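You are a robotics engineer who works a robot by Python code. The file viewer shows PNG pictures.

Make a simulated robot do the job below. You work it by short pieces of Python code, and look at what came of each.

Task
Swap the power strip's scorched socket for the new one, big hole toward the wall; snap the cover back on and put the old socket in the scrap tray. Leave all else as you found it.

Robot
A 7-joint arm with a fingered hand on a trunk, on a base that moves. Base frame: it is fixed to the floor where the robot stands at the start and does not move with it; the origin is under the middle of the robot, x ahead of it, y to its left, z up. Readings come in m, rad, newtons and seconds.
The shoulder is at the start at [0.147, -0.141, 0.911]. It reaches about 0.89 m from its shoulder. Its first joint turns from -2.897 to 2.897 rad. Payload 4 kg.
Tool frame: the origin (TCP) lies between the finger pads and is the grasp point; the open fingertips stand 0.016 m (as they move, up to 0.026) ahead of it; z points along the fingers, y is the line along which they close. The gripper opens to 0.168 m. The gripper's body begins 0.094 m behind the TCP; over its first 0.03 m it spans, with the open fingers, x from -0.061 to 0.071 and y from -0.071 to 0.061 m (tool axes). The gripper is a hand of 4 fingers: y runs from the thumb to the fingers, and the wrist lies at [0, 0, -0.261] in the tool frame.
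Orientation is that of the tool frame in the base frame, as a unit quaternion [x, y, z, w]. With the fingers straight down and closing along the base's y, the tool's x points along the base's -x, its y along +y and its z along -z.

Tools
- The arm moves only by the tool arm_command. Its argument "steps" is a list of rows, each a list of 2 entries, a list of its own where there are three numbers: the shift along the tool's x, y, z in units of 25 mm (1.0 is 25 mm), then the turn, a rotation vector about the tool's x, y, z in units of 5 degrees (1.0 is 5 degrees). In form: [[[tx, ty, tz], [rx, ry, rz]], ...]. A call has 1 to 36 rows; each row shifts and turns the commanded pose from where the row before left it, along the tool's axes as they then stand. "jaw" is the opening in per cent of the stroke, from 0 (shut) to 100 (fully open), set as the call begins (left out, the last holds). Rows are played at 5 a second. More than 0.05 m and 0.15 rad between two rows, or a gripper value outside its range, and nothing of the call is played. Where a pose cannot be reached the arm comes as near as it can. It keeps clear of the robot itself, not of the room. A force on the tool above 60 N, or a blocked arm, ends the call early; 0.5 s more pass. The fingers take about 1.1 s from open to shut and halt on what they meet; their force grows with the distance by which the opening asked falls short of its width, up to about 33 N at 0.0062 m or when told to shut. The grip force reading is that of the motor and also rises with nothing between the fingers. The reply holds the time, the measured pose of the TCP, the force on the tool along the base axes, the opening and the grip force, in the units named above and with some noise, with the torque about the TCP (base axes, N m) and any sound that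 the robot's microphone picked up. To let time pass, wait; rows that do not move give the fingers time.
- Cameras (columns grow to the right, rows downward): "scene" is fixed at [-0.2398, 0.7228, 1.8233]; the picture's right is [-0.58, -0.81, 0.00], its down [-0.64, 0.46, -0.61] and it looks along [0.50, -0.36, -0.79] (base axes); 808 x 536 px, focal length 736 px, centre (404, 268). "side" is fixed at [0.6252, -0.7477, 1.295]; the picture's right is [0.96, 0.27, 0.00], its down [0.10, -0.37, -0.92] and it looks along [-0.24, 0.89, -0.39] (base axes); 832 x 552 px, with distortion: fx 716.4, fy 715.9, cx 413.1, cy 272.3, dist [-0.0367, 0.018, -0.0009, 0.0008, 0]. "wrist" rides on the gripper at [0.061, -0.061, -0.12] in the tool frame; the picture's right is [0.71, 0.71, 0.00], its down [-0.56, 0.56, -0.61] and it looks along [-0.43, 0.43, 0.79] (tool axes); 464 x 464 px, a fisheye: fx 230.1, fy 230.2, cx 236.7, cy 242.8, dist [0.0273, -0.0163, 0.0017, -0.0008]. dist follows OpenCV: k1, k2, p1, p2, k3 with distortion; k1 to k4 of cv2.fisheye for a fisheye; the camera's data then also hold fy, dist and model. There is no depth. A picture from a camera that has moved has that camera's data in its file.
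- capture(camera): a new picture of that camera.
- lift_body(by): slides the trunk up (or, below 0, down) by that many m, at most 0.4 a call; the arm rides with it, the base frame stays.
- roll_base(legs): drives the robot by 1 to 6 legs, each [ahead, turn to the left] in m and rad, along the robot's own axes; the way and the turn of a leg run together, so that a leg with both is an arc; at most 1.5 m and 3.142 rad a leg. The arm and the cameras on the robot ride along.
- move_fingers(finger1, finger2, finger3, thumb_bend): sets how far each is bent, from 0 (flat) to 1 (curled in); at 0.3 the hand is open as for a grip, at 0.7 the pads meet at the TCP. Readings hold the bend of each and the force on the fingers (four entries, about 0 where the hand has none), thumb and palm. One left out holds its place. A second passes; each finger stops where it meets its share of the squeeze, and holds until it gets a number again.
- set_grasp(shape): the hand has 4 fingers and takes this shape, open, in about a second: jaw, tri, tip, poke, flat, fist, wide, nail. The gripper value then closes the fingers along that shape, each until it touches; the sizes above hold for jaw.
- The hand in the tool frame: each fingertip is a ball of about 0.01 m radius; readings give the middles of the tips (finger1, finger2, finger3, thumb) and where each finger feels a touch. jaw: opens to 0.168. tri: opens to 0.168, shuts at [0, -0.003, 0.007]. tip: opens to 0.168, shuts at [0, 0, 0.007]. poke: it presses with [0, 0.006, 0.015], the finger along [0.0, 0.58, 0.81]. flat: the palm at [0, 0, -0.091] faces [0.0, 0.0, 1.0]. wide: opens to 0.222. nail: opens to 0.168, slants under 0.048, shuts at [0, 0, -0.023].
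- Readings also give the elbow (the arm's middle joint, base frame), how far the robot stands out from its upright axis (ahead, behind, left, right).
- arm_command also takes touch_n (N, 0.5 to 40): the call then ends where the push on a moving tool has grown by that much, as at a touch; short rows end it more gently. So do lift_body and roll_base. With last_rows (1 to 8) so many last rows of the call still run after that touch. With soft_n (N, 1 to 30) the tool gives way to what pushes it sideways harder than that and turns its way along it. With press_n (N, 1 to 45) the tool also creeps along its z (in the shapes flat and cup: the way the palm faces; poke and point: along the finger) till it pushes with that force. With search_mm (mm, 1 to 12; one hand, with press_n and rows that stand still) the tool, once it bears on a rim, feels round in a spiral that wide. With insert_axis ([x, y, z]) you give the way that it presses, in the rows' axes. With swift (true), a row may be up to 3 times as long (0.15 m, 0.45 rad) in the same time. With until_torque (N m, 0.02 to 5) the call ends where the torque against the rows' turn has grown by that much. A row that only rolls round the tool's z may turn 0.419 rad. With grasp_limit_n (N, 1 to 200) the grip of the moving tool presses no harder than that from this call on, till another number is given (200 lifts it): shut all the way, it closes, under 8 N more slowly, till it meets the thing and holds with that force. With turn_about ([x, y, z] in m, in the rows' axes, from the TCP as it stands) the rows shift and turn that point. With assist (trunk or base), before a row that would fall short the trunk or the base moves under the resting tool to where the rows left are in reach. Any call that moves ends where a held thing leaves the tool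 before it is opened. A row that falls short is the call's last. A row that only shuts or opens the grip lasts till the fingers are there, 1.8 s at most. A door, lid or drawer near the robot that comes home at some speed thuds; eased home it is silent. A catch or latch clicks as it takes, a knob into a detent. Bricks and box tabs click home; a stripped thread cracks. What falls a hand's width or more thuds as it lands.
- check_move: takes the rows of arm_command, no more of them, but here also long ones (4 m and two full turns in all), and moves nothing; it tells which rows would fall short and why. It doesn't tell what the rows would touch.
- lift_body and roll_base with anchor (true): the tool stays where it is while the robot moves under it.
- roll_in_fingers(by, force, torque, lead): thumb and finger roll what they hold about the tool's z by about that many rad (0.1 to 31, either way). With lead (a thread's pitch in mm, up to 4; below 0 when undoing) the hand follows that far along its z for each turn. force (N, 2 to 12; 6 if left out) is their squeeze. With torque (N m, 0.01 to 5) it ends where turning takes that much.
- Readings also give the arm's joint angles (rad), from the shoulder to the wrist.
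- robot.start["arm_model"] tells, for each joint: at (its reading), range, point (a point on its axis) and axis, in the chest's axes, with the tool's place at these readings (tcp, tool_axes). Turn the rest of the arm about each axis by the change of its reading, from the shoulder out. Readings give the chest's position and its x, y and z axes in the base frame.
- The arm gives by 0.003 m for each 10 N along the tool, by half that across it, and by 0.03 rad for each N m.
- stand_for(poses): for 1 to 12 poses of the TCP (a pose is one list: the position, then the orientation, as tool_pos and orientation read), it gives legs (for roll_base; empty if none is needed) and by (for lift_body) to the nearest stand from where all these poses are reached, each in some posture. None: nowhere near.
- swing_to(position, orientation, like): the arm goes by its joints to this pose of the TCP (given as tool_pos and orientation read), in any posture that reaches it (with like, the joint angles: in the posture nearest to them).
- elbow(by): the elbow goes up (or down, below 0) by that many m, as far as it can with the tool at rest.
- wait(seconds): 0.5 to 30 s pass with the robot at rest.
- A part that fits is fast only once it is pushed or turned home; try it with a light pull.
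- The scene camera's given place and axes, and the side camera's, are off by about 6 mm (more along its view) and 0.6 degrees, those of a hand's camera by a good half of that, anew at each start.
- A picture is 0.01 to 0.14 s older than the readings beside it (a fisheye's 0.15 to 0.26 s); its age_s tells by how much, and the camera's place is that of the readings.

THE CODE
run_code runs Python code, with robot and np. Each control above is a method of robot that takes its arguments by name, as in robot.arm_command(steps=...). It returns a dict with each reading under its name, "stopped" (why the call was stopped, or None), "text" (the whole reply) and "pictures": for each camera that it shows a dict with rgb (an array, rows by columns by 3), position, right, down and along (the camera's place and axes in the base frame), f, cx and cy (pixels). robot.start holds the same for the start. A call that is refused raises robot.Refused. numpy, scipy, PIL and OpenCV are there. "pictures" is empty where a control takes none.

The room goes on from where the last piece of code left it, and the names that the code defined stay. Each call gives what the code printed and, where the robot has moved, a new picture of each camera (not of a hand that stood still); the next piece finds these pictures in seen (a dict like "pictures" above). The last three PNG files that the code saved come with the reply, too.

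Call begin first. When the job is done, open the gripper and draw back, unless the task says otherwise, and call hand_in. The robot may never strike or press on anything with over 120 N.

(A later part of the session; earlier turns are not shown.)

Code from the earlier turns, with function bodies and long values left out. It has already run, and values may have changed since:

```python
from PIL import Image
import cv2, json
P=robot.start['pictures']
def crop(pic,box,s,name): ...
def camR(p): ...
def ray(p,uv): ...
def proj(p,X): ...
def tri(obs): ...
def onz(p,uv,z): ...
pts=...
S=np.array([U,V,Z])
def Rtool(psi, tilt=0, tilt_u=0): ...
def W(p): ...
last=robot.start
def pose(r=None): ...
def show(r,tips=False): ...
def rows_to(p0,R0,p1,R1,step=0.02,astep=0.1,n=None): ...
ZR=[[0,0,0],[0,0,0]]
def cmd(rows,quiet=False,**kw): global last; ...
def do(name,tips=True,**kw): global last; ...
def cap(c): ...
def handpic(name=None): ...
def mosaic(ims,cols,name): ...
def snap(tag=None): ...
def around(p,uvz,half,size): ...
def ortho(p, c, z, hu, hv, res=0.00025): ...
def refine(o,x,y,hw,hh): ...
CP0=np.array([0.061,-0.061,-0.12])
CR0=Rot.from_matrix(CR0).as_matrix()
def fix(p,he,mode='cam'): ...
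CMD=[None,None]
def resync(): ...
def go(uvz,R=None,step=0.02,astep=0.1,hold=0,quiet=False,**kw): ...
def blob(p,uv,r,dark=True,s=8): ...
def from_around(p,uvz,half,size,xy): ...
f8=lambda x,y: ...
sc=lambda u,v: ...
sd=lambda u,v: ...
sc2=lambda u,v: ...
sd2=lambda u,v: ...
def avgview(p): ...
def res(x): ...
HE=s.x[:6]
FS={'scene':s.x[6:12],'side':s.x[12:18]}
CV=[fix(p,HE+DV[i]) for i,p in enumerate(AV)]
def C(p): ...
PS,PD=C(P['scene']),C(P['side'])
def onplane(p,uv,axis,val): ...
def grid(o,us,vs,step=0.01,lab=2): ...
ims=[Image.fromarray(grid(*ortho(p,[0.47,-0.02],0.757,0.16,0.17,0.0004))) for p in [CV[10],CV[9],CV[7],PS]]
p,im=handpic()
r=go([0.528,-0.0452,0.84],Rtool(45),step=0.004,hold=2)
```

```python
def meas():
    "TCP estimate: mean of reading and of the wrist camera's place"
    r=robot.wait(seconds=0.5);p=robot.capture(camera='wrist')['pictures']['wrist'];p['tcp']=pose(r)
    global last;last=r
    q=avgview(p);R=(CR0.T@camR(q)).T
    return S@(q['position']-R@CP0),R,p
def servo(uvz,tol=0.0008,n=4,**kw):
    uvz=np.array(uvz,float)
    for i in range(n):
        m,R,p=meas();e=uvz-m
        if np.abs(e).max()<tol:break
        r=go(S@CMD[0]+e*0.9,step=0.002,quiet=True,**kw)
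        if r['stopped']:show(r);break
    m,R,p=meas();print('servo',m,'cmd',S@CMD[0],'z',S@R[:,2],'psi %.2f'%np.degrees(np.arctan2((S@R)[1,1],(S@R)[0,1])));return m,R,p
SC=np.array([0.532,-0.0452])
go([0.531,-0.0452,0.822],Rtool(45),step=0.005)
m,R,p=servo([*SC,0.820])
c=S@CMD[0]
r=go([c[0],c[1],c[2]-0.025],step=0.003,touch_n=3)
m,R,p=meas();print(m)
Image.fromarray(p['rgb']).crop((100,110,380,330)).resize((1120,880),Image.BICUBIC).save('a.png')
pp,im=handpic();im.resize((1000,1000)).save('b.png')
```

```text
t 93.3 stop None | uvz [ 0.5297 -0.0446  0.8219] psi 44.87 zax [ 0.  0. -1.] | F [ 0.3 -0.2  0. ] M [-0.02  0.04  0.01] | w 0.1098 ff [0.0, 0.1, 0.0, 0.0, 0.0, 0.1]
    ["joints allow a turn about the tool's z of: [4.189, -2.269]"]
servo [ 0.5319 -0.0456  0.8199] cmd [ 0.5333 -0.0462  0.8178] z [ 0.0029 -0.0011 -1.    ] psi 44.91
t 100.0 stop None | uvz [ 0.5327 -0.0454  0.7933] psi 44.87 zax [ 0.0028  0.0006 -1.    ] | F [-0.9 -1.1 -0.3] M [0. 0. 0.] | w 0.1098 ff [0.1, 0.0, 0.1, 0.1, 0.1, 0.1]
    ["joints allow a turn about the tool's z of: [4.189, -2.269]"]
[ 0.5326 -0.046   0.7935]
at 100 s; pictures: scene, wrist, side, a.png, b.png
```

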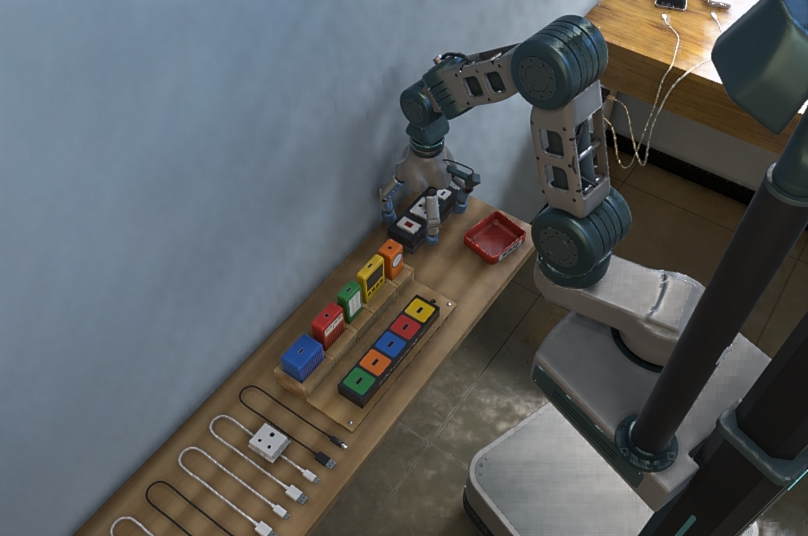

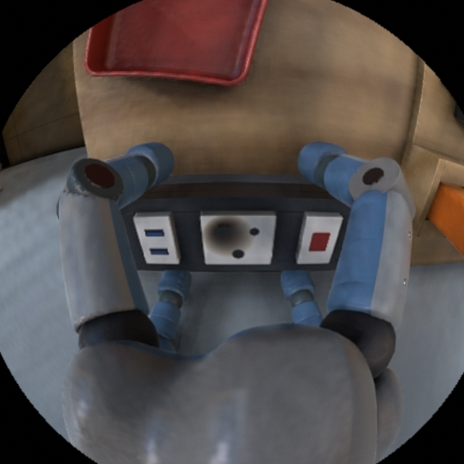

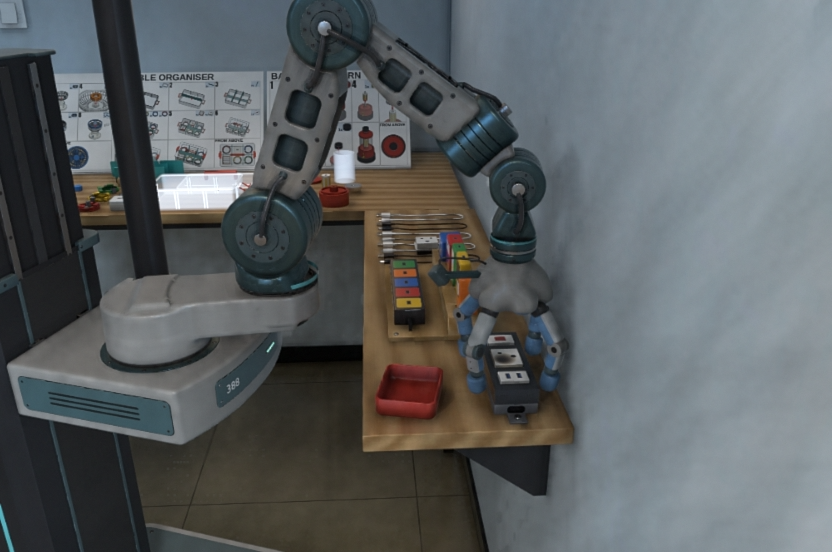

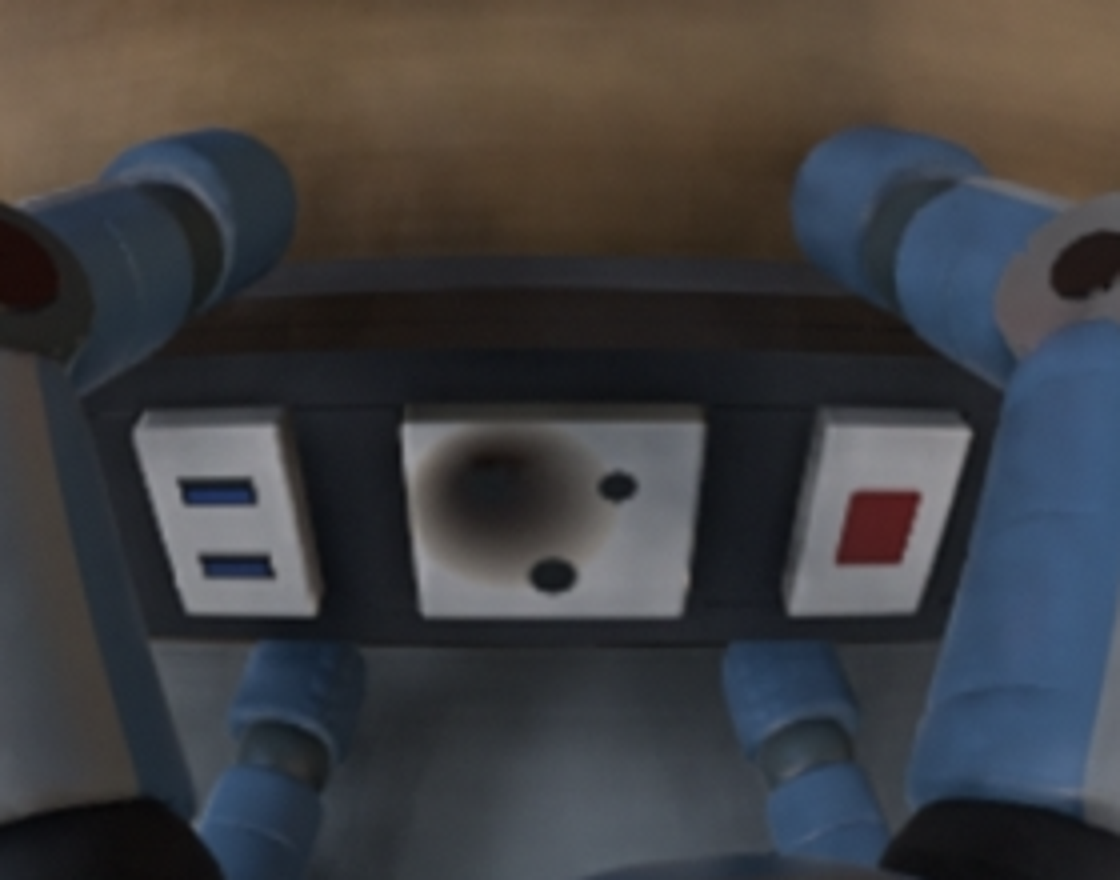

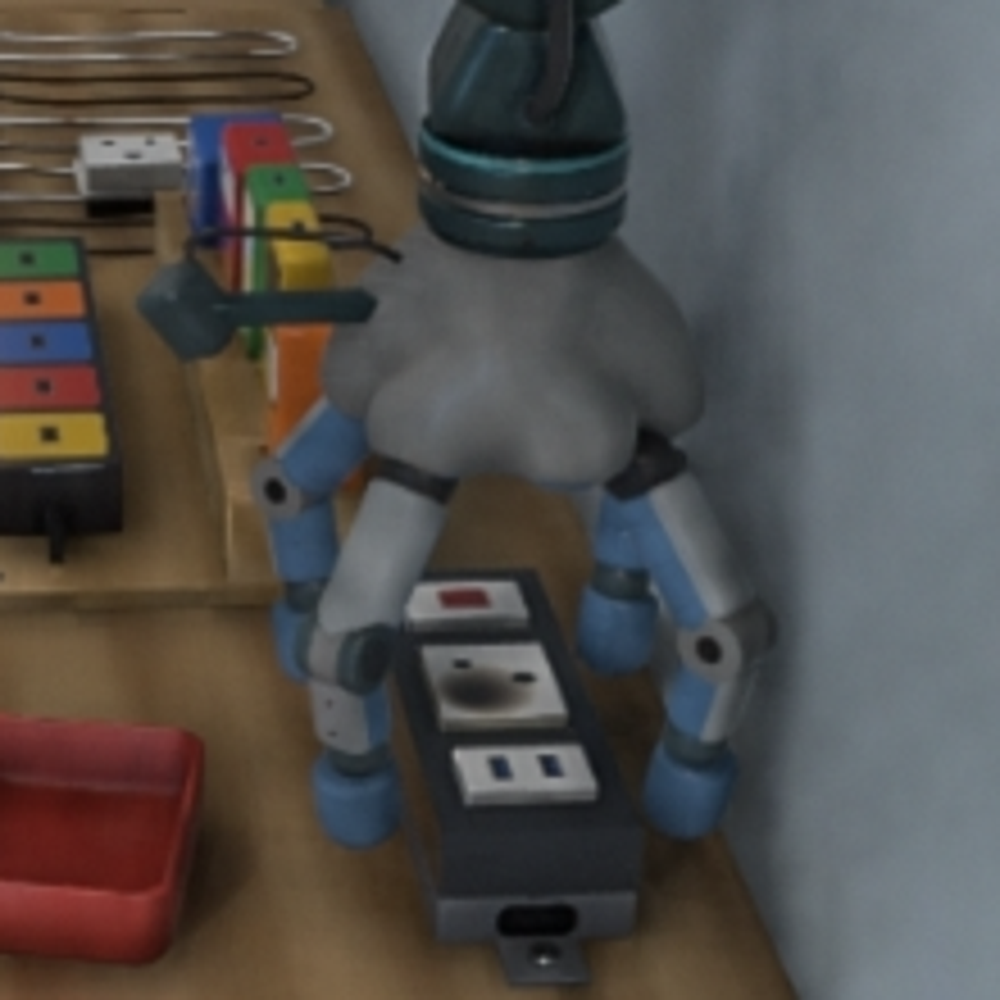

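```python
REF0=p
c=S@CMD[0]
go([c[0]-0.0005,c[1]+0.0005,c[2]+0.0015],step=0.002)
r=cmd([ZR]*6,jaw=0,grasp_limit_n=15);show(r,True);print(r['finger_force'])
m,R,p=meas();print(m);show(last,True);G0=(m,R,p,last)
Image.fromarray(p['rgb']).crop((100,110,380,330)).resize((1120,880),Image.BICUBIC).save('a.png')
```

```text
t 100.9 stop None | uvz [ 0.5321 -0.0443  0.7959] psi 44.87 zax [ 0.0017 -0.0011 -1.    ] | F [-1.  -0.6 -0.2] M [-0.01  0.01 -0.01] | w 0.1098 ff [0.0, 0.1, 0.0, 0.0, 0.0, 0.1]
    ["joints allow a turn about the tool's z of: [4.189, -2.269]"]
t 103.1 stop None | uvz [ 0.532  -0.0456  0.7955] psi 44.87 zax [ 0.0028  0.0006 -1.    ] | F [-1.2 -1.4  1. ] M [ 0.03 -0.04  0.  ] | w 0.0823 ff [11.7, 12.3, 13.5, 0.0, 14.5, 0.1]
    ['mean force: [-0.16, -0.36, 0.0]', 'touch: [[0.045, 0.0047, 0.0068], [0.0047, 0.0456, 0.0068], [-0.0458, -0.0041, 0.0053], [-0.0046, -0.0445, 0.0061]]', "joints allow a turn about the tool's z of: [4.189, -2.269]"]
t 103.1 stop None | uvz [ 0.532  -0.0456  0.7955] psi 44.87 zax [ 0.0028  0.0006 -1.    ] | F [-1.2 -1.4  1. ] M [ 0.03 -0.04  0.  ] | w 0.0823 ff [11.7, 12.3, 13.5, 0.0, 14.5, 0.1]
    ['mean force: [-0.16, -0.36, 0.0]', 'touch: [[0.045, 0.0047, 0.0068], [0.0047, 0.0456, 0.0068], [-0.0458, -0.0041, 0.0053], [-0.0046, -0.0445, 0.0061]]', "joints allow a turn about the tool's z of: [4.189, -2.269]"]
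   bend [0.51, 0.5, 0.5, 0.5] tips [[0.0496, 0.0001, 0.0068], [0.0, 0.051, 0.0068], [-0.0514, -0.0004, 0.0066], [0.0004, -0.0505, 0.0054]] q [-0.456, 0.272, 0.206, 2.171, -0.002, 0.763, -0.93]
14.7
[ 0.5318 -0.0452  0.7957]
t 103.6 stop None | uvz [ 0.532  -0.0456  0.7955] psi 44.87 zax [ 0.0028  0.0006 -1.    ] | F [-1.2 -1.   0.2] M [ 0.01 -0.    0.01] | w 0.0823 ff [11.8, 12.4, 13.4, 0.1, 14.6, 0.0]
    ['mean force: [-0.86, -0.46, -0.28]', 'touch: [[0.0453, 0.0051, 0.0075], [0.0051, 0.0467, 0.0073], [-0.0452, -0.0053, 0.0057], [-0.0051, -0.0445, 0.0057]]']
   bend [0.51, 0.5, 0.5, 0.5] tips [[0.0496, 0.0001, 0.0068], [0.0, 0.051, 0.0068], [-0.0514, -0.0004, 0.0066], [0.0004, -0.0505, 0.0054]] q [-0.456, 0.272, 0.206, 2.171, -0.002, 0.763, -0.93]
at 104 s; pictures: scene, wrist, side, a.png
```

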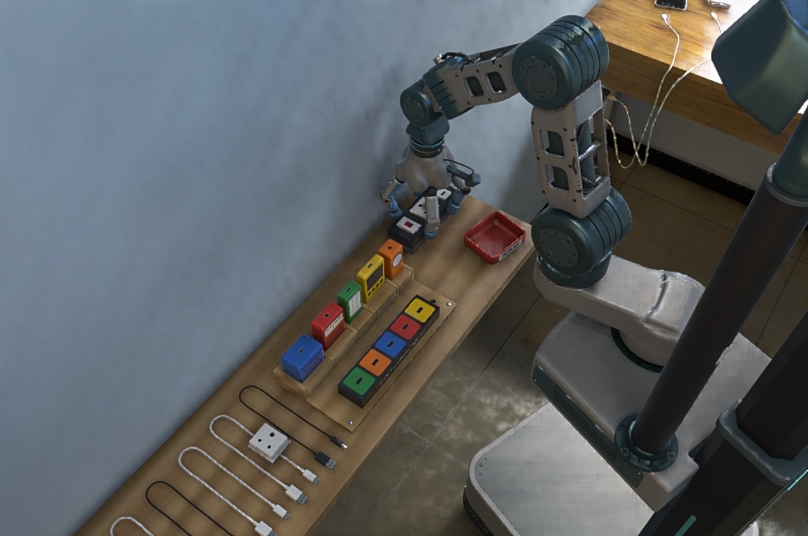

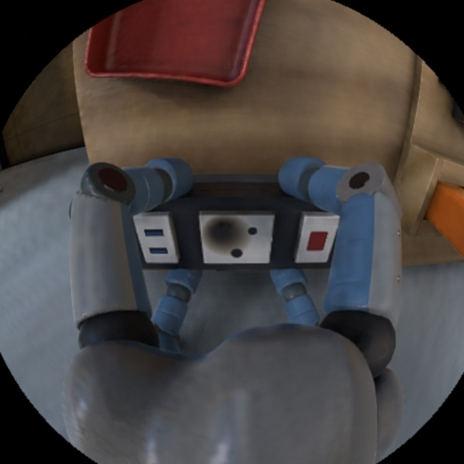

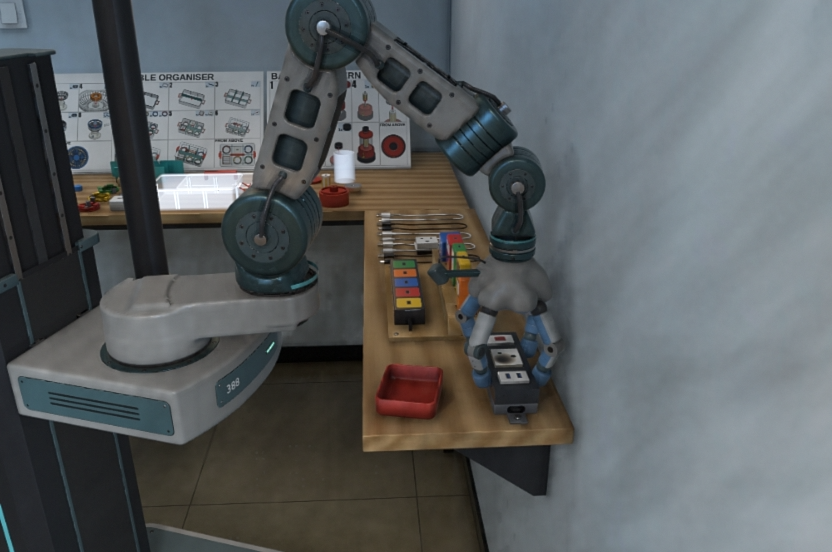

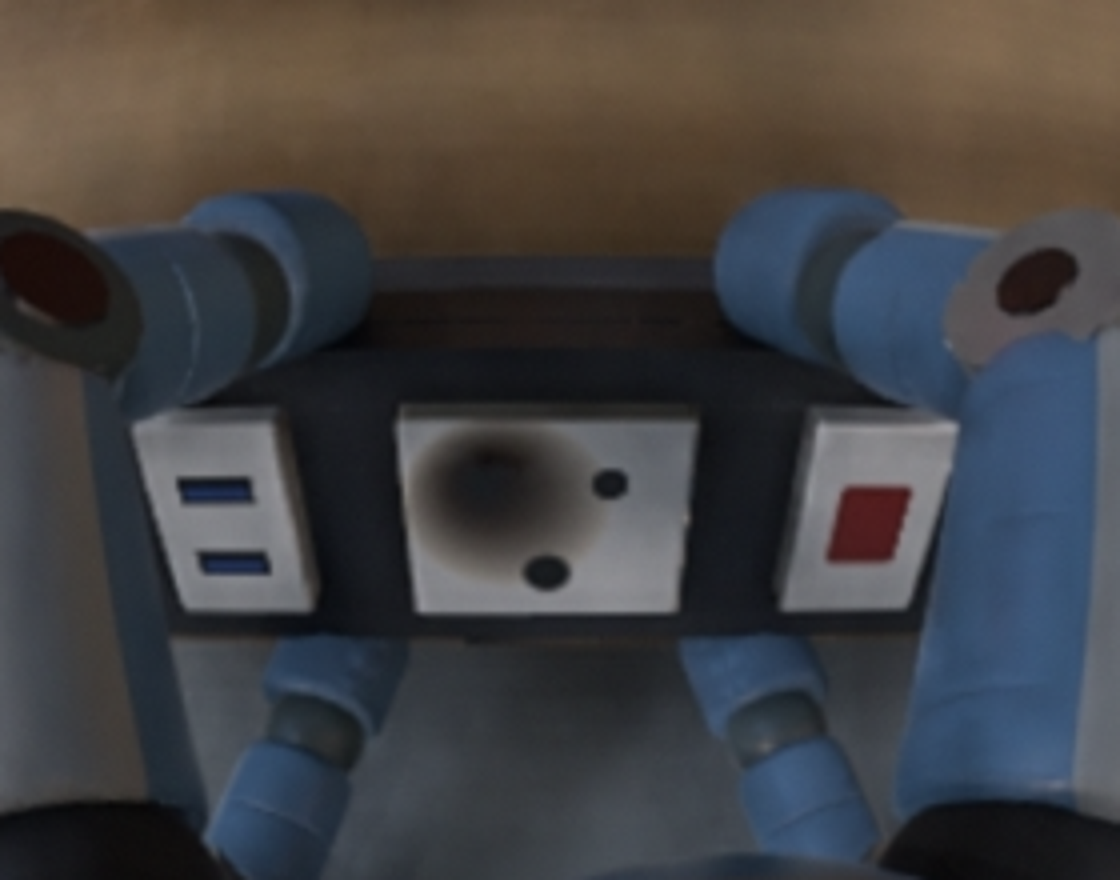

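```python
def brief(r):
    p,R=pose(r);f=r.get('mean force',r['force'])
    snd=[l for l in r['text'].split('\n') if any(k in l.lower() for k in ['sound','click','heard','thud','crack','micro'])]
    print(S@p,'F',np.round(S@np.array(f),1),'M',np.round(S@np.array(r['moment']),2),'w',r['gripper_width'],r['finger forces'],r['stopped'] or '',snd or '')
    return S@np.array(f)
c=S@CMD[0];CG0=c.copy()
for i in range(1,13):
    r=go([c[0],c[1],c[2]+0.001*i],hold=2,quiet=True);f=brief(r)
    if r['stopped'] or f[2]<-25:break
show(r,True)
pp,im=handpic();im.resize((1000,1000)).save('b.png')
```

```text
[ 0.532  -0.0456  0.7955] F [-1.  -0.1  0. ] M [ 0.02 -0.03 -0.02] w 0.0823 [11.9, 12.5, 13.4, 0.1, 14.6, 0.0]  
[ 0.532  -0.0456  0.7957] F [-0.3 -0.4 -4. ] M [-0.02 -0.03  0.01] w 0.0823 [11.8, 12.5, 13.0, 0.1, 14.4, 0.0]  
[ 0.532  -0.0456  0.7958] F [-0.4 -0.2 -6.8] M [-0.01 -0.04  0.  ] w 0.0823 [12.0, 12.5, 13.0, 0.0, 14.4, 0.1]  
[ 0.5321 -0.0457  0.7959] F [-2.7  1.  -7.3] M [-0.01 -0.03 -0.07] w 0.0823 [12.0, 11.9, 13.1, 0.0, 15.1, 0.0]  
[ 0.5332 -0.0443  0.8011] F [-0.1 -0.2 -0.8] M [0.01 0.03 0.03] w 0.0821 [13.0, 13.2, 14.1, 0.0, 14.3, 0.0]  ['heard: pop']
[ 0.532  -0.0457  0.8009] F [-0.4 -0.2 -0.1] M [-0.01  0.01 -0.03] w 0.0821 [13.1, 13.5, 14.0, 0.0, 14.2, 0.0]  
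[ 0.5323 -0.0451  0.8014] F [ 0.3  0.3 -0.8] M [-0.02 -0.03 -0.01] w 0.0821 [13.1, 13.5, 14.0, 0.0, 14.3, 0.1]  
[ 0.5325 -0.046   0.8031] F [ 0.1 -0.1 -0.4] M [-0.03  0.01  0.04] w 0.0821 [13.0, 13.5, 14.1, 0.1, 14.3, 0.0]  
[ 0.5326 -0.0448  0.8035] F [-0.   0.  -0.4] M [-0.    0.02 -0.01] w 0.0821 [13.1, 13.4, 13.9, 0.1, 14.5, 0.1]  
[ 0.5324 -0.0445  0.8056] F [ 0.5  0.  -0.3] M [ 0.01  0.02 -0.01] w 0.0821 [13.1, 13.5, 14.0, 0.0, 14.4, 0.0]  
[ 0.5317 -0.0444  0.8049] F [ 0.2 -0.  -0.7] M [-0.03  0.01  0.01] w 0.0821 [13.2, 13.5, 14.1, 0.1, 14.4, 0.0]  
[ 0.5327 -0.0445  0.8056] F [-0.3 -0.1 -0.6] M [-0.   -0.01  0.02] w 0.0821 [13.1, 13.6, 13.9, 0.0, 14.5, 0.0]  
t 115.2 stop None | uvz [ 0.5327 -0.0445  0.8056] psi 44.87 zax [ 0.0028  0.0006 -1.    ] | F [ 0.3  0.1 -1.2] M [-0.   -0.01  0.02] | w 0.0821 ff [13.1, 13.6, 13.9, 0.0, 14.5, 0.0]
    ['mean force: [-0.22, -0.16, -0.63]', 'touch: [[0.0453, 0.0053, 0.0062], [0.0053, 0.0459, 0.0064], [-0.0458, -0.0048, 0.0057], [-0.0037, -0.0442, 0.0057]]', "joints allow a turn about the tool's z of: [4.189, -2.269]"]
   bend [0.51, 0.5, 0.5, 0.5] tips [[0.0498, 0.0002, 0.006], [0.0, 0.051, 0.0068], [-0.0514, -0.0004, 0.0066], [0.0004, -0.0505, 0.0054]] q [-0.454, 0.269, 0.182, 2.157, 0.0, 0.801, -0.93]
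at 115 s; pictures: scene, wrist, side, b.png
```

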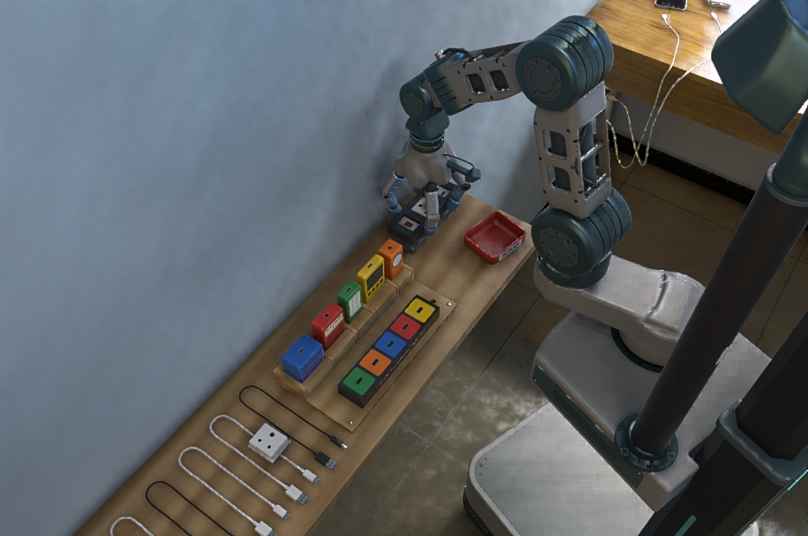

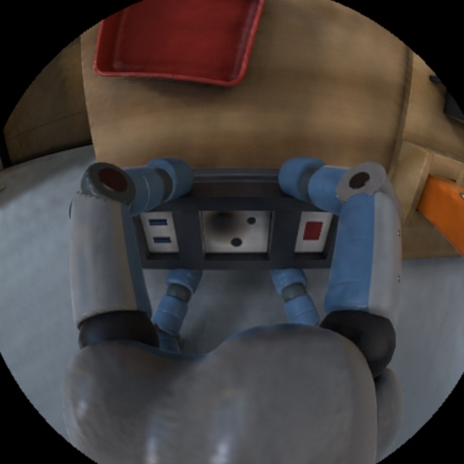

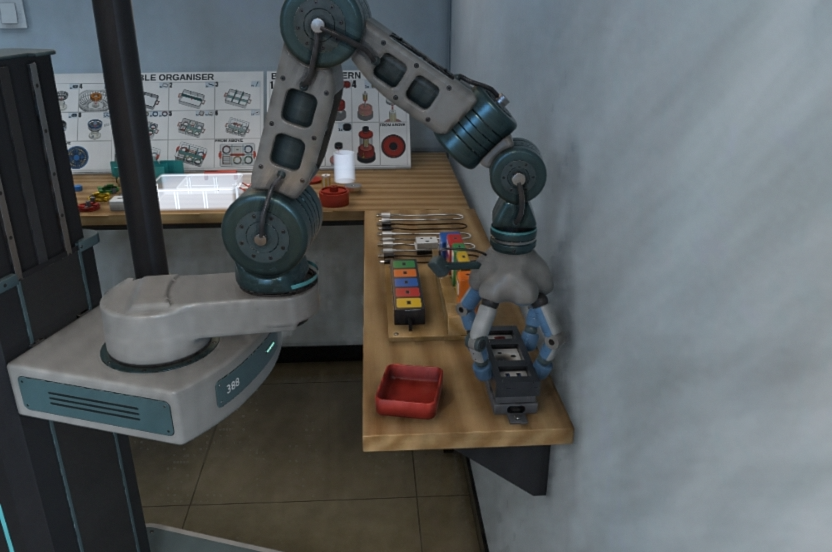

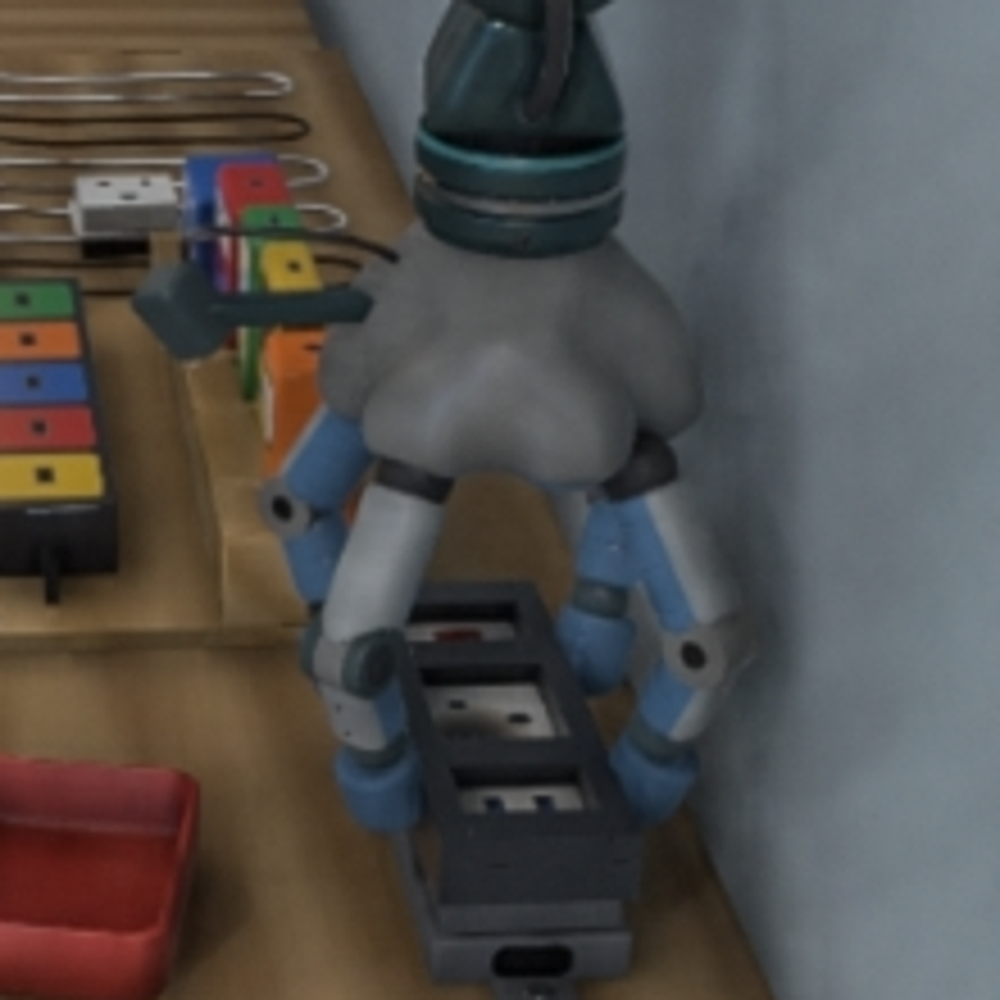

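```python
UP=[]
for dz in [0.018,0.026,0.036]:
    r=go([c[0],c[1],c[2]+dz],step=0.002,hold=2,quiet=True,touch_n=5);brief(r)
    if r['stopped']:break
    UP.append(meas())
if not r['stopped']:
    r=go([c[0],c[1],0.87],step=0.008)
    pp,im=handpic();im.resize((1000,1000)).save('b.png')
    r=go([0.45,-0.03,0.88],step=0.01)
    m,R,p=meas()
    crop(cap('side'),(460,310,580,440),8,'a.png')
    crop(p,(100,130,380,350),4,'c.png')
```

```text
[ 0.532  -0.0446  0.8133] F [ 0.2 -0.  -0.3] M [-0.01  0.01 -0.01] w 0.0821 [13.6, 14.0, 14.0, 0.0, 14.5, 0.1]  
[ 0.5311 -0.0458  0.8211] F [-0.1 -0.2  0. ] M [ 0.04 -0.01  0.  ] w 0.0825 [13.8, 14.2, 14.3, 0.1, 14.7, 0.1]  
[ 0.5335 -0.045   0.8313] F [ 0.3  0.2 -0.7] M [ 0.03  0.02 -0.02] w 0.0826 [13.8, 13.7, 14.8, 0.0, 14.7, 0.0]  
t 123.9 stop None | uvz [ 0.5332 -0.0448  0.8702] psi 44.87 zax [-0.0042 -0.0068 -1.    ] | F [-0.3 -0.3 -0.5] M [0.   0.01 0.03] | w 0.0826 ff [14.2, 14.1, 15.1, 0.0, 15.0, 0.0]
    ['touch: [[0.0455, 0.0053, 0.006], [0.0046, 0.0462, 0.0063], [-0.0458, -0.0043, 0.0062], [-0.0055, -0.045, 0.0056]]', "joints allow a turn about the tool's z of: [4.189, -2.269]"]
t 126.2 stop None | uvz [ 0.4494 -0.0296  0.8806] psi 44.87 zax [-0.0042 -0.0068 -1.    ] | F [-1.2  0.3 -0.5] M [ 0.02 -0.01 -0.01] | w 0.0826 ff [13.9, 13.3, 15.2, 0.0, 14.8, 0.0]
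    ['touch: [[0.0452, 0.0047, 0.0054], [0.0045, 0.0463, 0.0053], [-0.0464, -0.0048, 0.0057], [-0.0049, -0.0446, 0.0056]]', "joints allow a turn about the tool's z of: [4.189, -2.443]"]
at 127 s; pictures: scene, wrist, side, b.png, a.png, c.png
```

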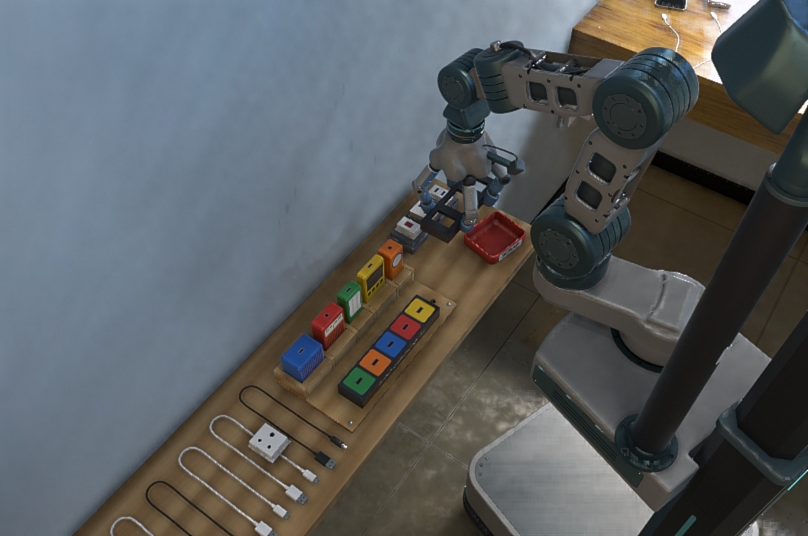

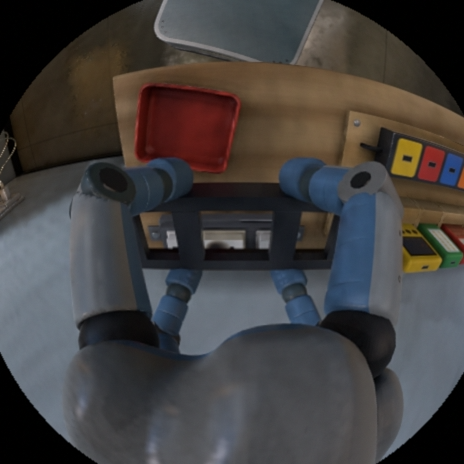

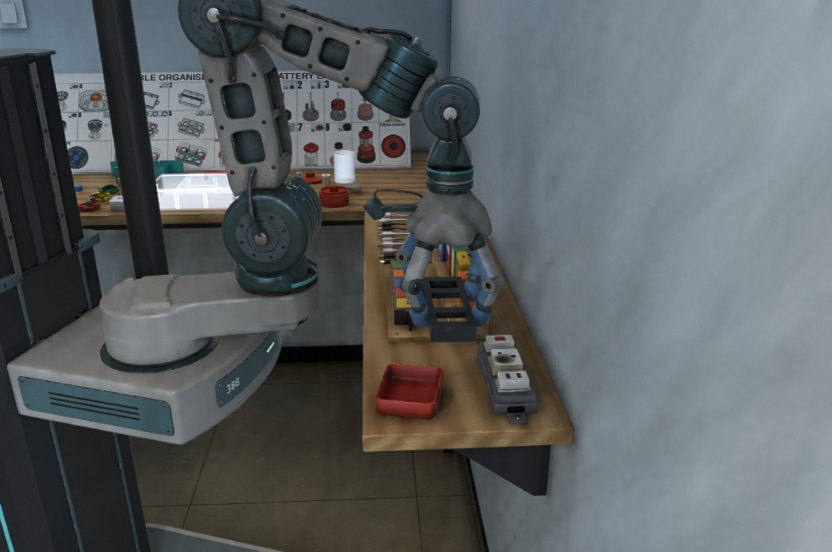

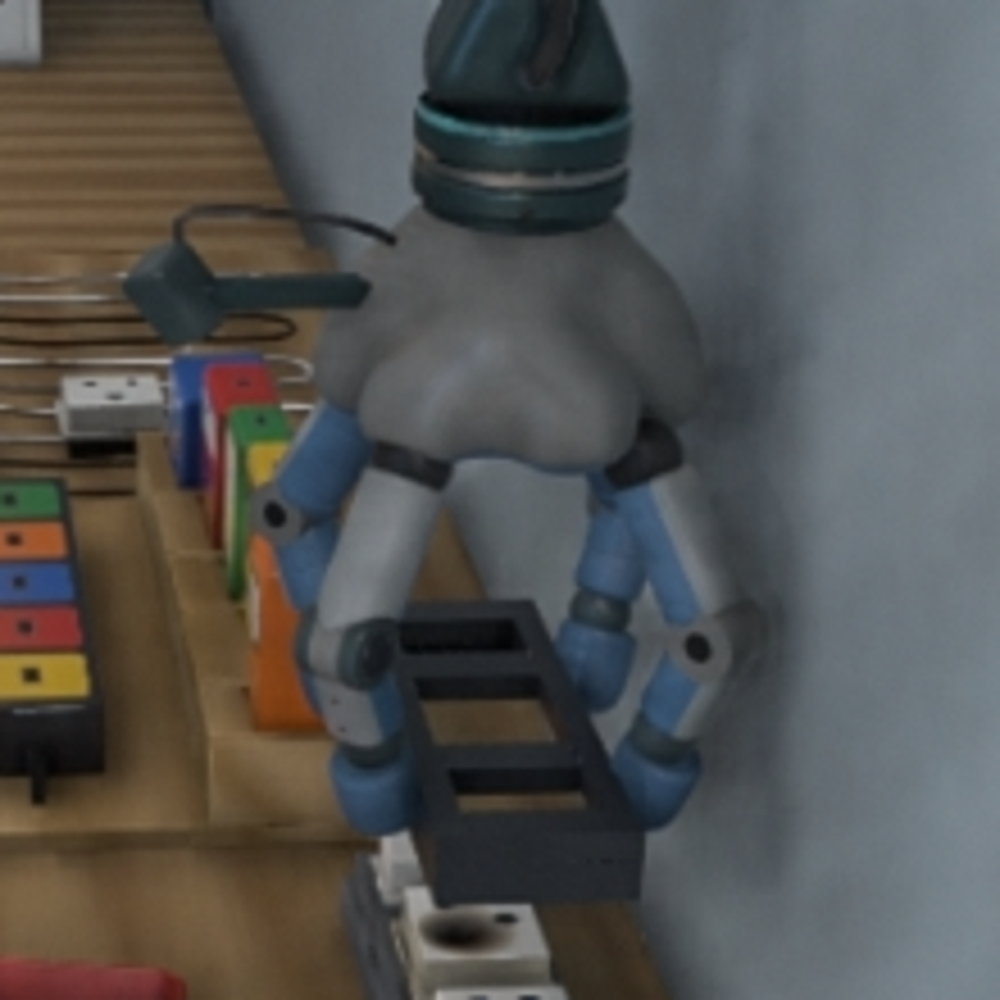

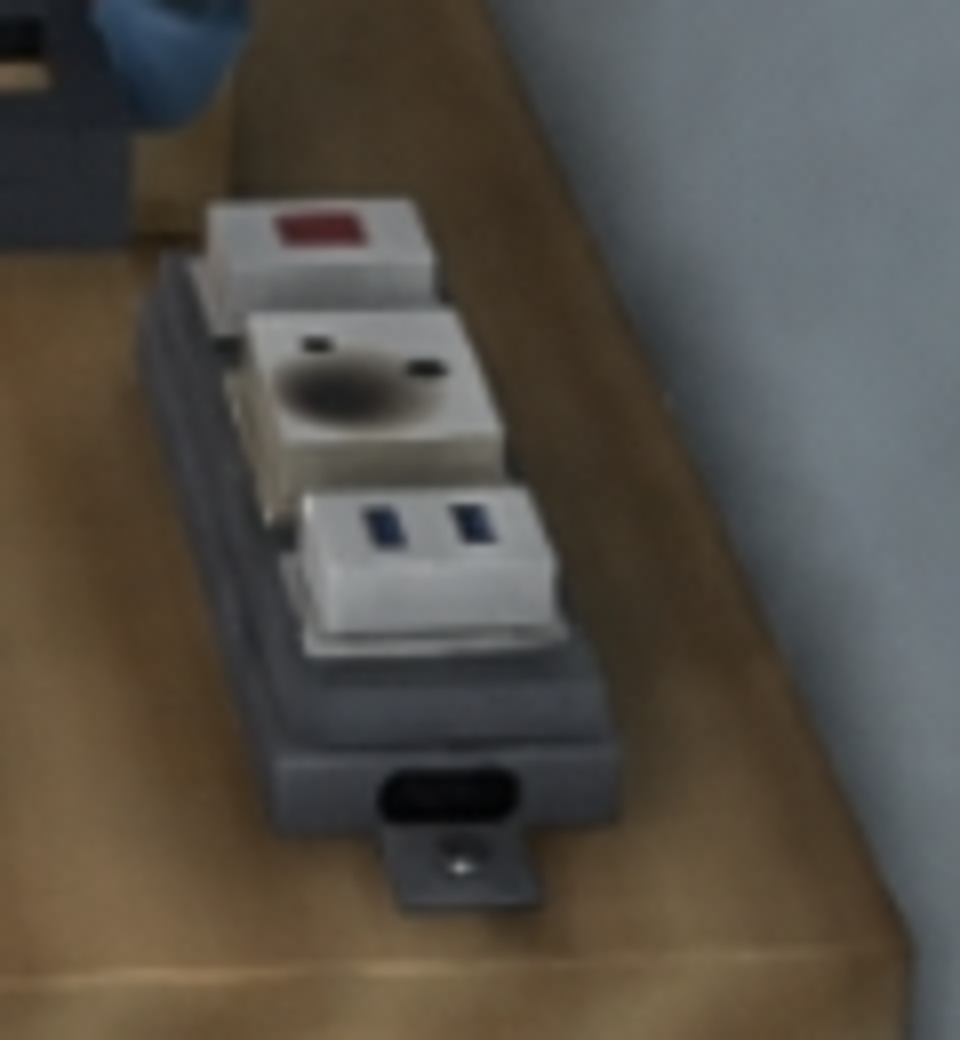

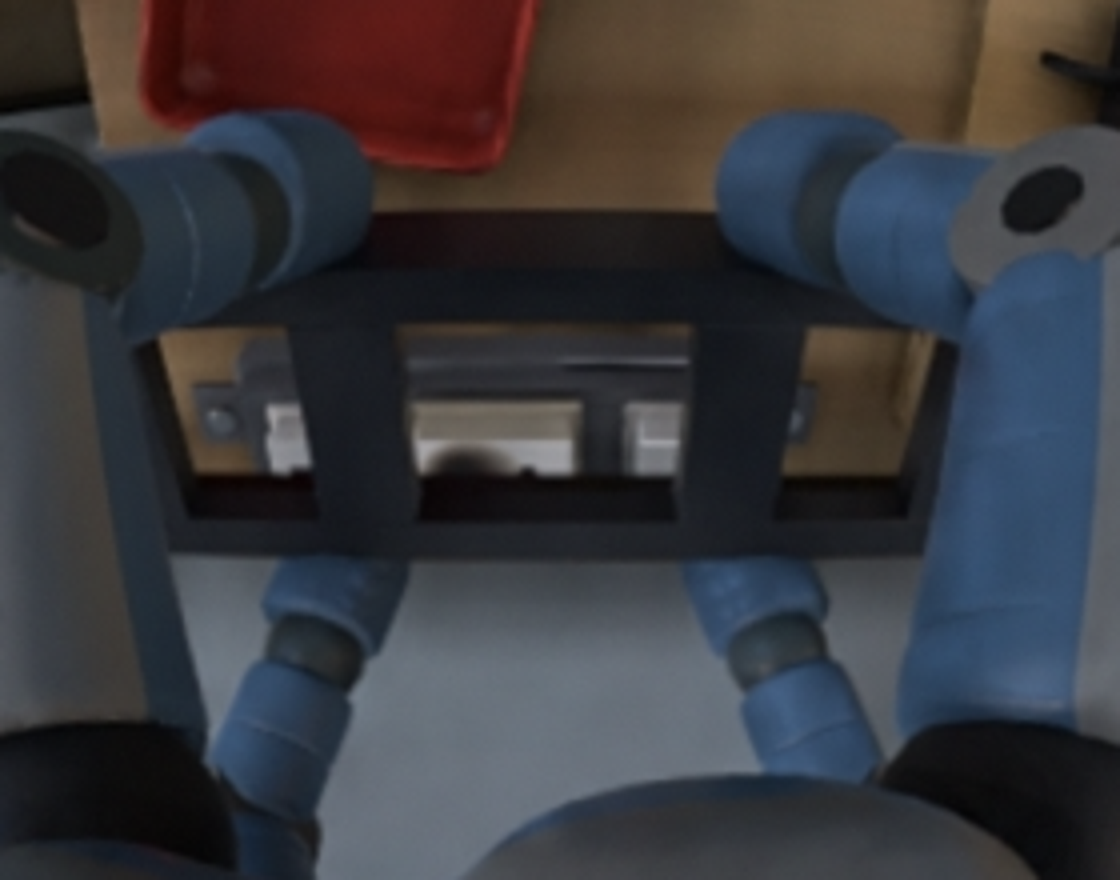

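```python
r=go([0.43,-0.02,0.89],Rtool(-45),astep=0.08)
r=go([0.405,0.032,0.86],step=0.01)
r=go([0.405,0.032,0.815],step=0.008,touch_n=4)
m,R,p=servo([0.405,0.032,0.815],tol=0.0012)
crop(p,(60,60,420,350),3,'c.png')
crop(cap('side'),(340,260,580,440),5,'a.png')
```

```text
t 131.2 stop None | uvz [ 0.4299 -0.0197  0.8912] psi -44.73 zax [-0.0019 -0.0005 -1.    ] | F [0.8 0.2 0. ] M [-0.03  0.   -0.02] | w 0.0825 ff [14.5, 14.3, 16.2, 0.1, 16.0, 0.0]
    ['touch: [[0.045, 0.0051, 0.0058], [0.0049, 0.0459, 0.0054], [-0.0451, -0.0055, 0.0059], [-0.0057, -0.0444, 0.0058]]', "joints allow a turn about the tool's z of: [2.618, -4.014]"]
t 133.1 stop None | uvz [0.404  0.0305 0.8605] psi -44.58 zax [ 0.  0. -1.] | F [-0.2 -0.3 -0.8] M [ 0.04 -0.01 -0.05] | w 0.0824 ff [14.2, 13.9, 16.4, 0.1, 16.1, 0.1]
    ['touch: [[0.0449, 0.0042, 0.0049], [0.0051, 0.0459, 0.0061], [-0.0457, -0.0056, 0.0057], [-0.0045, -0.0449, 0.0052]]', "joints allow a turn about the tool's z of: [2.443, -4.189]"]
t 135.4 stop None | uvz [0.4052 0.0316 0.8157] psi -44.58 zax [-0.0005  0.0019 -1.    ] | F [-0.3  0.2  0.5] M [-0.01 -0.01  0.04] | w 0.0825 ff [13.9, 13.6, 16.5, 0.0, 16.1, 0.1]
    ['touch: [[0.0444, 0.0047, 0.0058], [0.0042, 0.0457, 0.0061], [-0.0464, -0.0047, 0.0064], [-0.0052, -0.0454, 0.0064]]', "joints allow a turn about the tool's z of: [2.443, -3.491]"]
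servo [0.4043 0.0318 0.8153] cmd [0.4049 0.032  0.8135] z [-0.0021  0.0008 -1.    ] psi -44.57
at 138 s; pictures: scene, wrist, side, c.png, a.png
```

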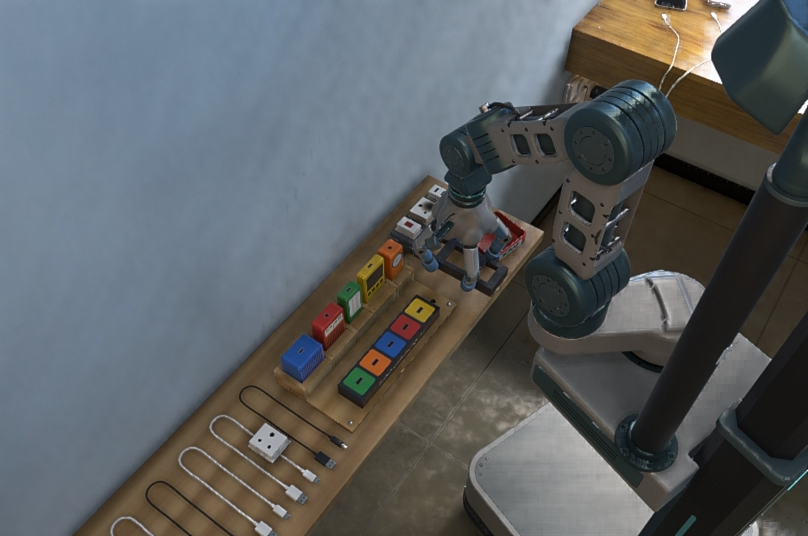

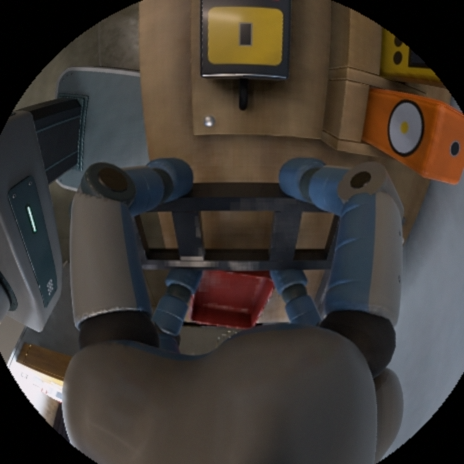

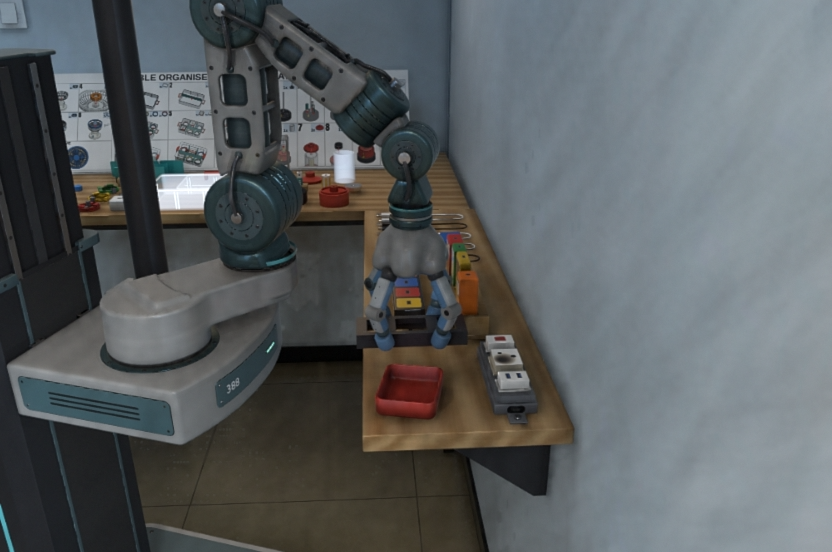

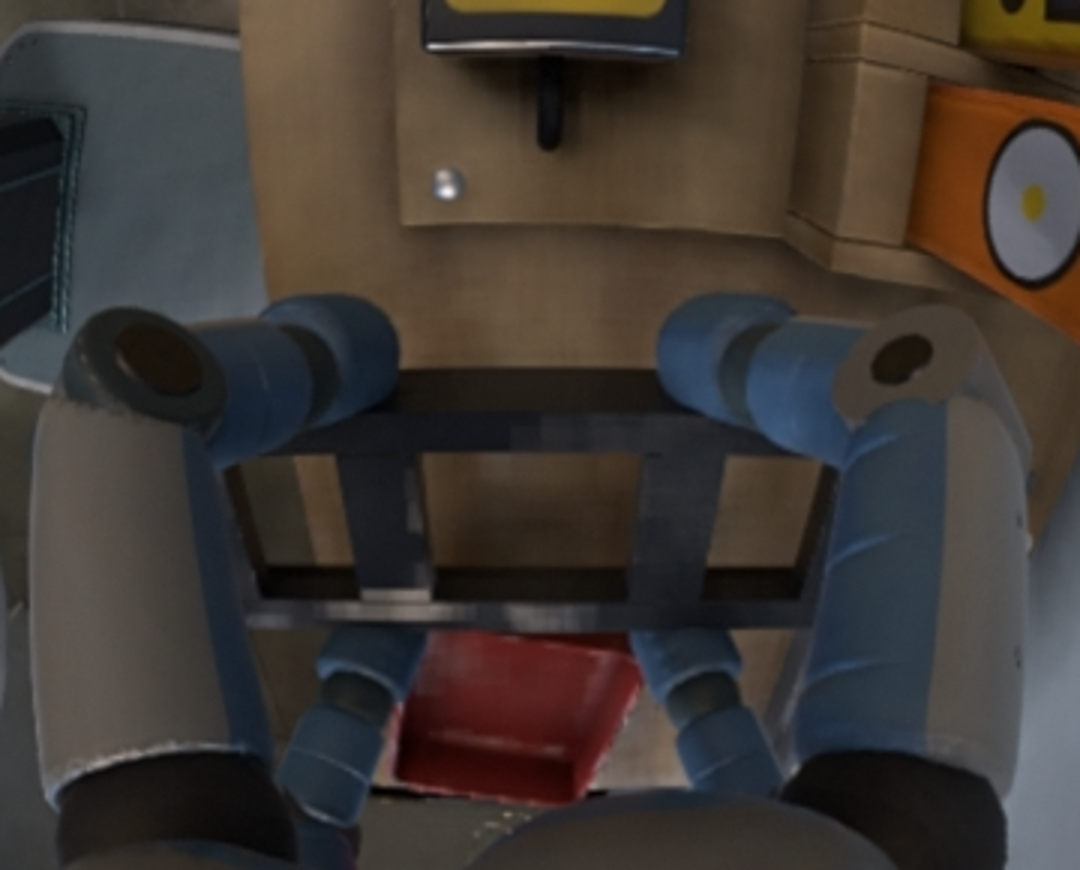

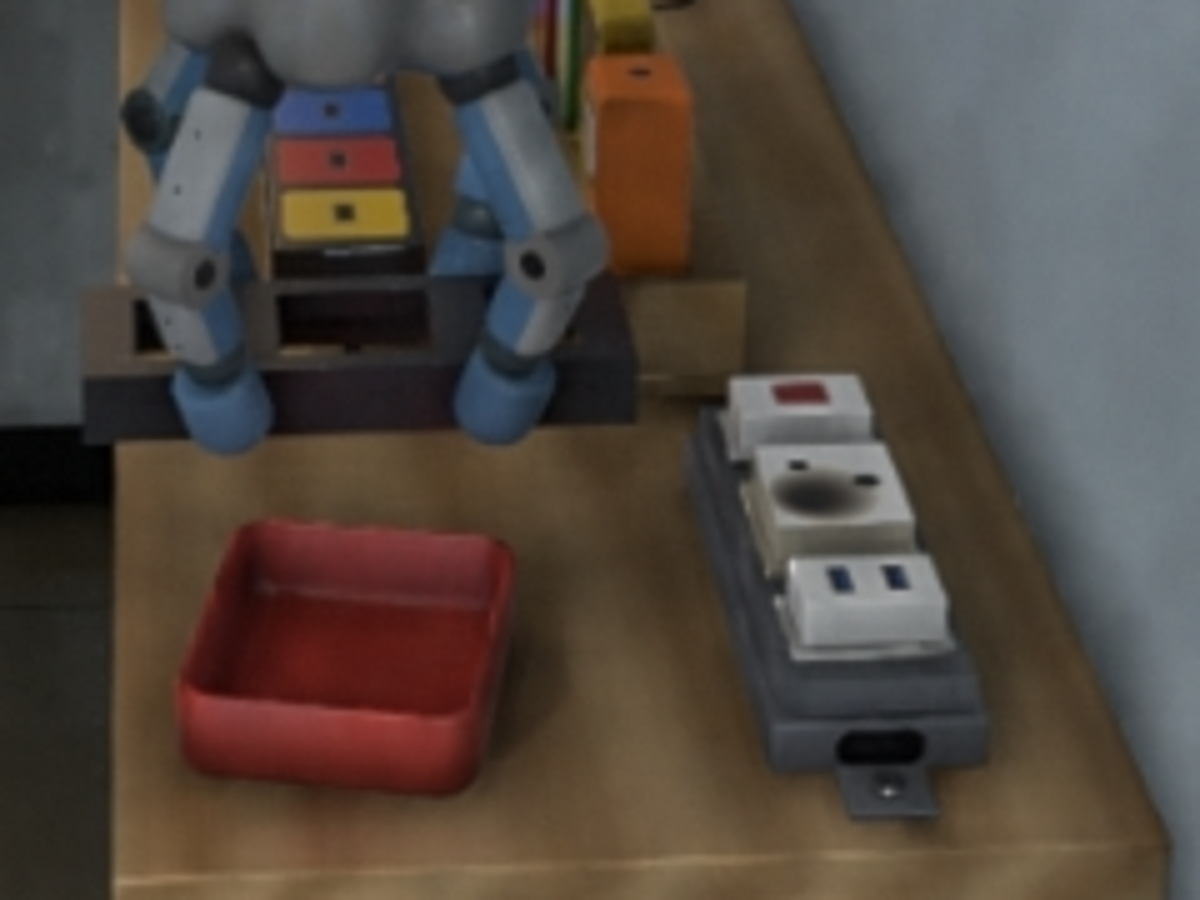

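```python
c=S@CMD[0]
r=go([c[0]+0.001,c[1]-0.001,0.786],step=0.004,touch_n=3)
if not r['stopped']:
    r=go([c[0]+0.001,c[1]-0.001,0.770],step=0.001,touch_n=3)
m,R,p=meas();print(m);show(last,True);CPUT=(m,R,p,last,S@CMD[0])
crop(cap('side'),(340,280,580,440),5,'a.png')
```

```text
t 139.5 stop None | uvz [0.4045 0.031  0.7874] psi -44.58 zax [-0.0005  0.0019 -1.    ] | F [-0.3  0.9 -0.9] M [0.   0.   0.02] | w 0.0824 ff [13.7, 13.4, 16.6, 0.0, 16.3, 0.0]
    ['touch: [[0.0452, 0.0055, 0.0063], [0.0049, 0.0457, 0.006], [-0.0462, -0.0051, 0.0053], [-0.0053, -0.0451, 0.0065]]', "joints allow a turn about the tool's z of: [2.443, -3.491]"]
t 142.4 stop stopped in row 12: the force on the tool changed by as much as was asked; the commanded pose now lies on the row's line, as far along as the tool got | uvz [0.4051 0.0308 0.7786] psi -44.58 zax [ 0.  0. -1.] | F [ 0.3 -0.1 -0.1] M [ 0.    0.   -0.01] | w 0.0825 ff [13.7, 13.2, 17.1, 0.1, 16.7, 0.1]
    ['touch: [[0.0447, 0.0057, 0.0058], [0.0057, 0.0462, 0.0061], [-0.0458, -0.0038, 0.006], [-0.0055, -0.0453, 0.0057]]', "joints allow a turn about the tool's z of: [2.443, -3.491]", "stopped in row 12: the force on the tool changed by as much as was asked; the commanded pose now lies on the row's line, as far along as the tool got"]
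[0.4058 0.0309 0.7789]
t 142.9 stop None | uvz [0.4051 0.0308 0.7786] psi -44.58 zax [ 0.  0. -1.] | F [-0.4 -0.7  0.3] M [-0.03  0.02  0.02] | w 0.0825 ff [13.6, 13.2, 17.2, 0.0, 16.5, 0.0]
    ['mean force: [0.2, -0.38, 0.87]', 'touch: [[0.0448, 0.0048, 0.0062], [0.0051, 0.0462, 0.0064], [-0.0452, -0.0038, 0.0058], [-0.0046, -0.045, 0.0061]]']
   bend [0.51, 0.5, 0.51, 0.5] tips [[0.0491, 0.0003, 0.0059], [0.0004, 0.051, 0.0058], [-0.0514, -0.0004, 0.0066], [0.0004, -0.0505, 0.0054]] q [-1.281, 1.272, 0.108, 2.384, 0.002, 0.651, 0.454]
at 143 s; pictures: scene, wrist, side, a.png
```

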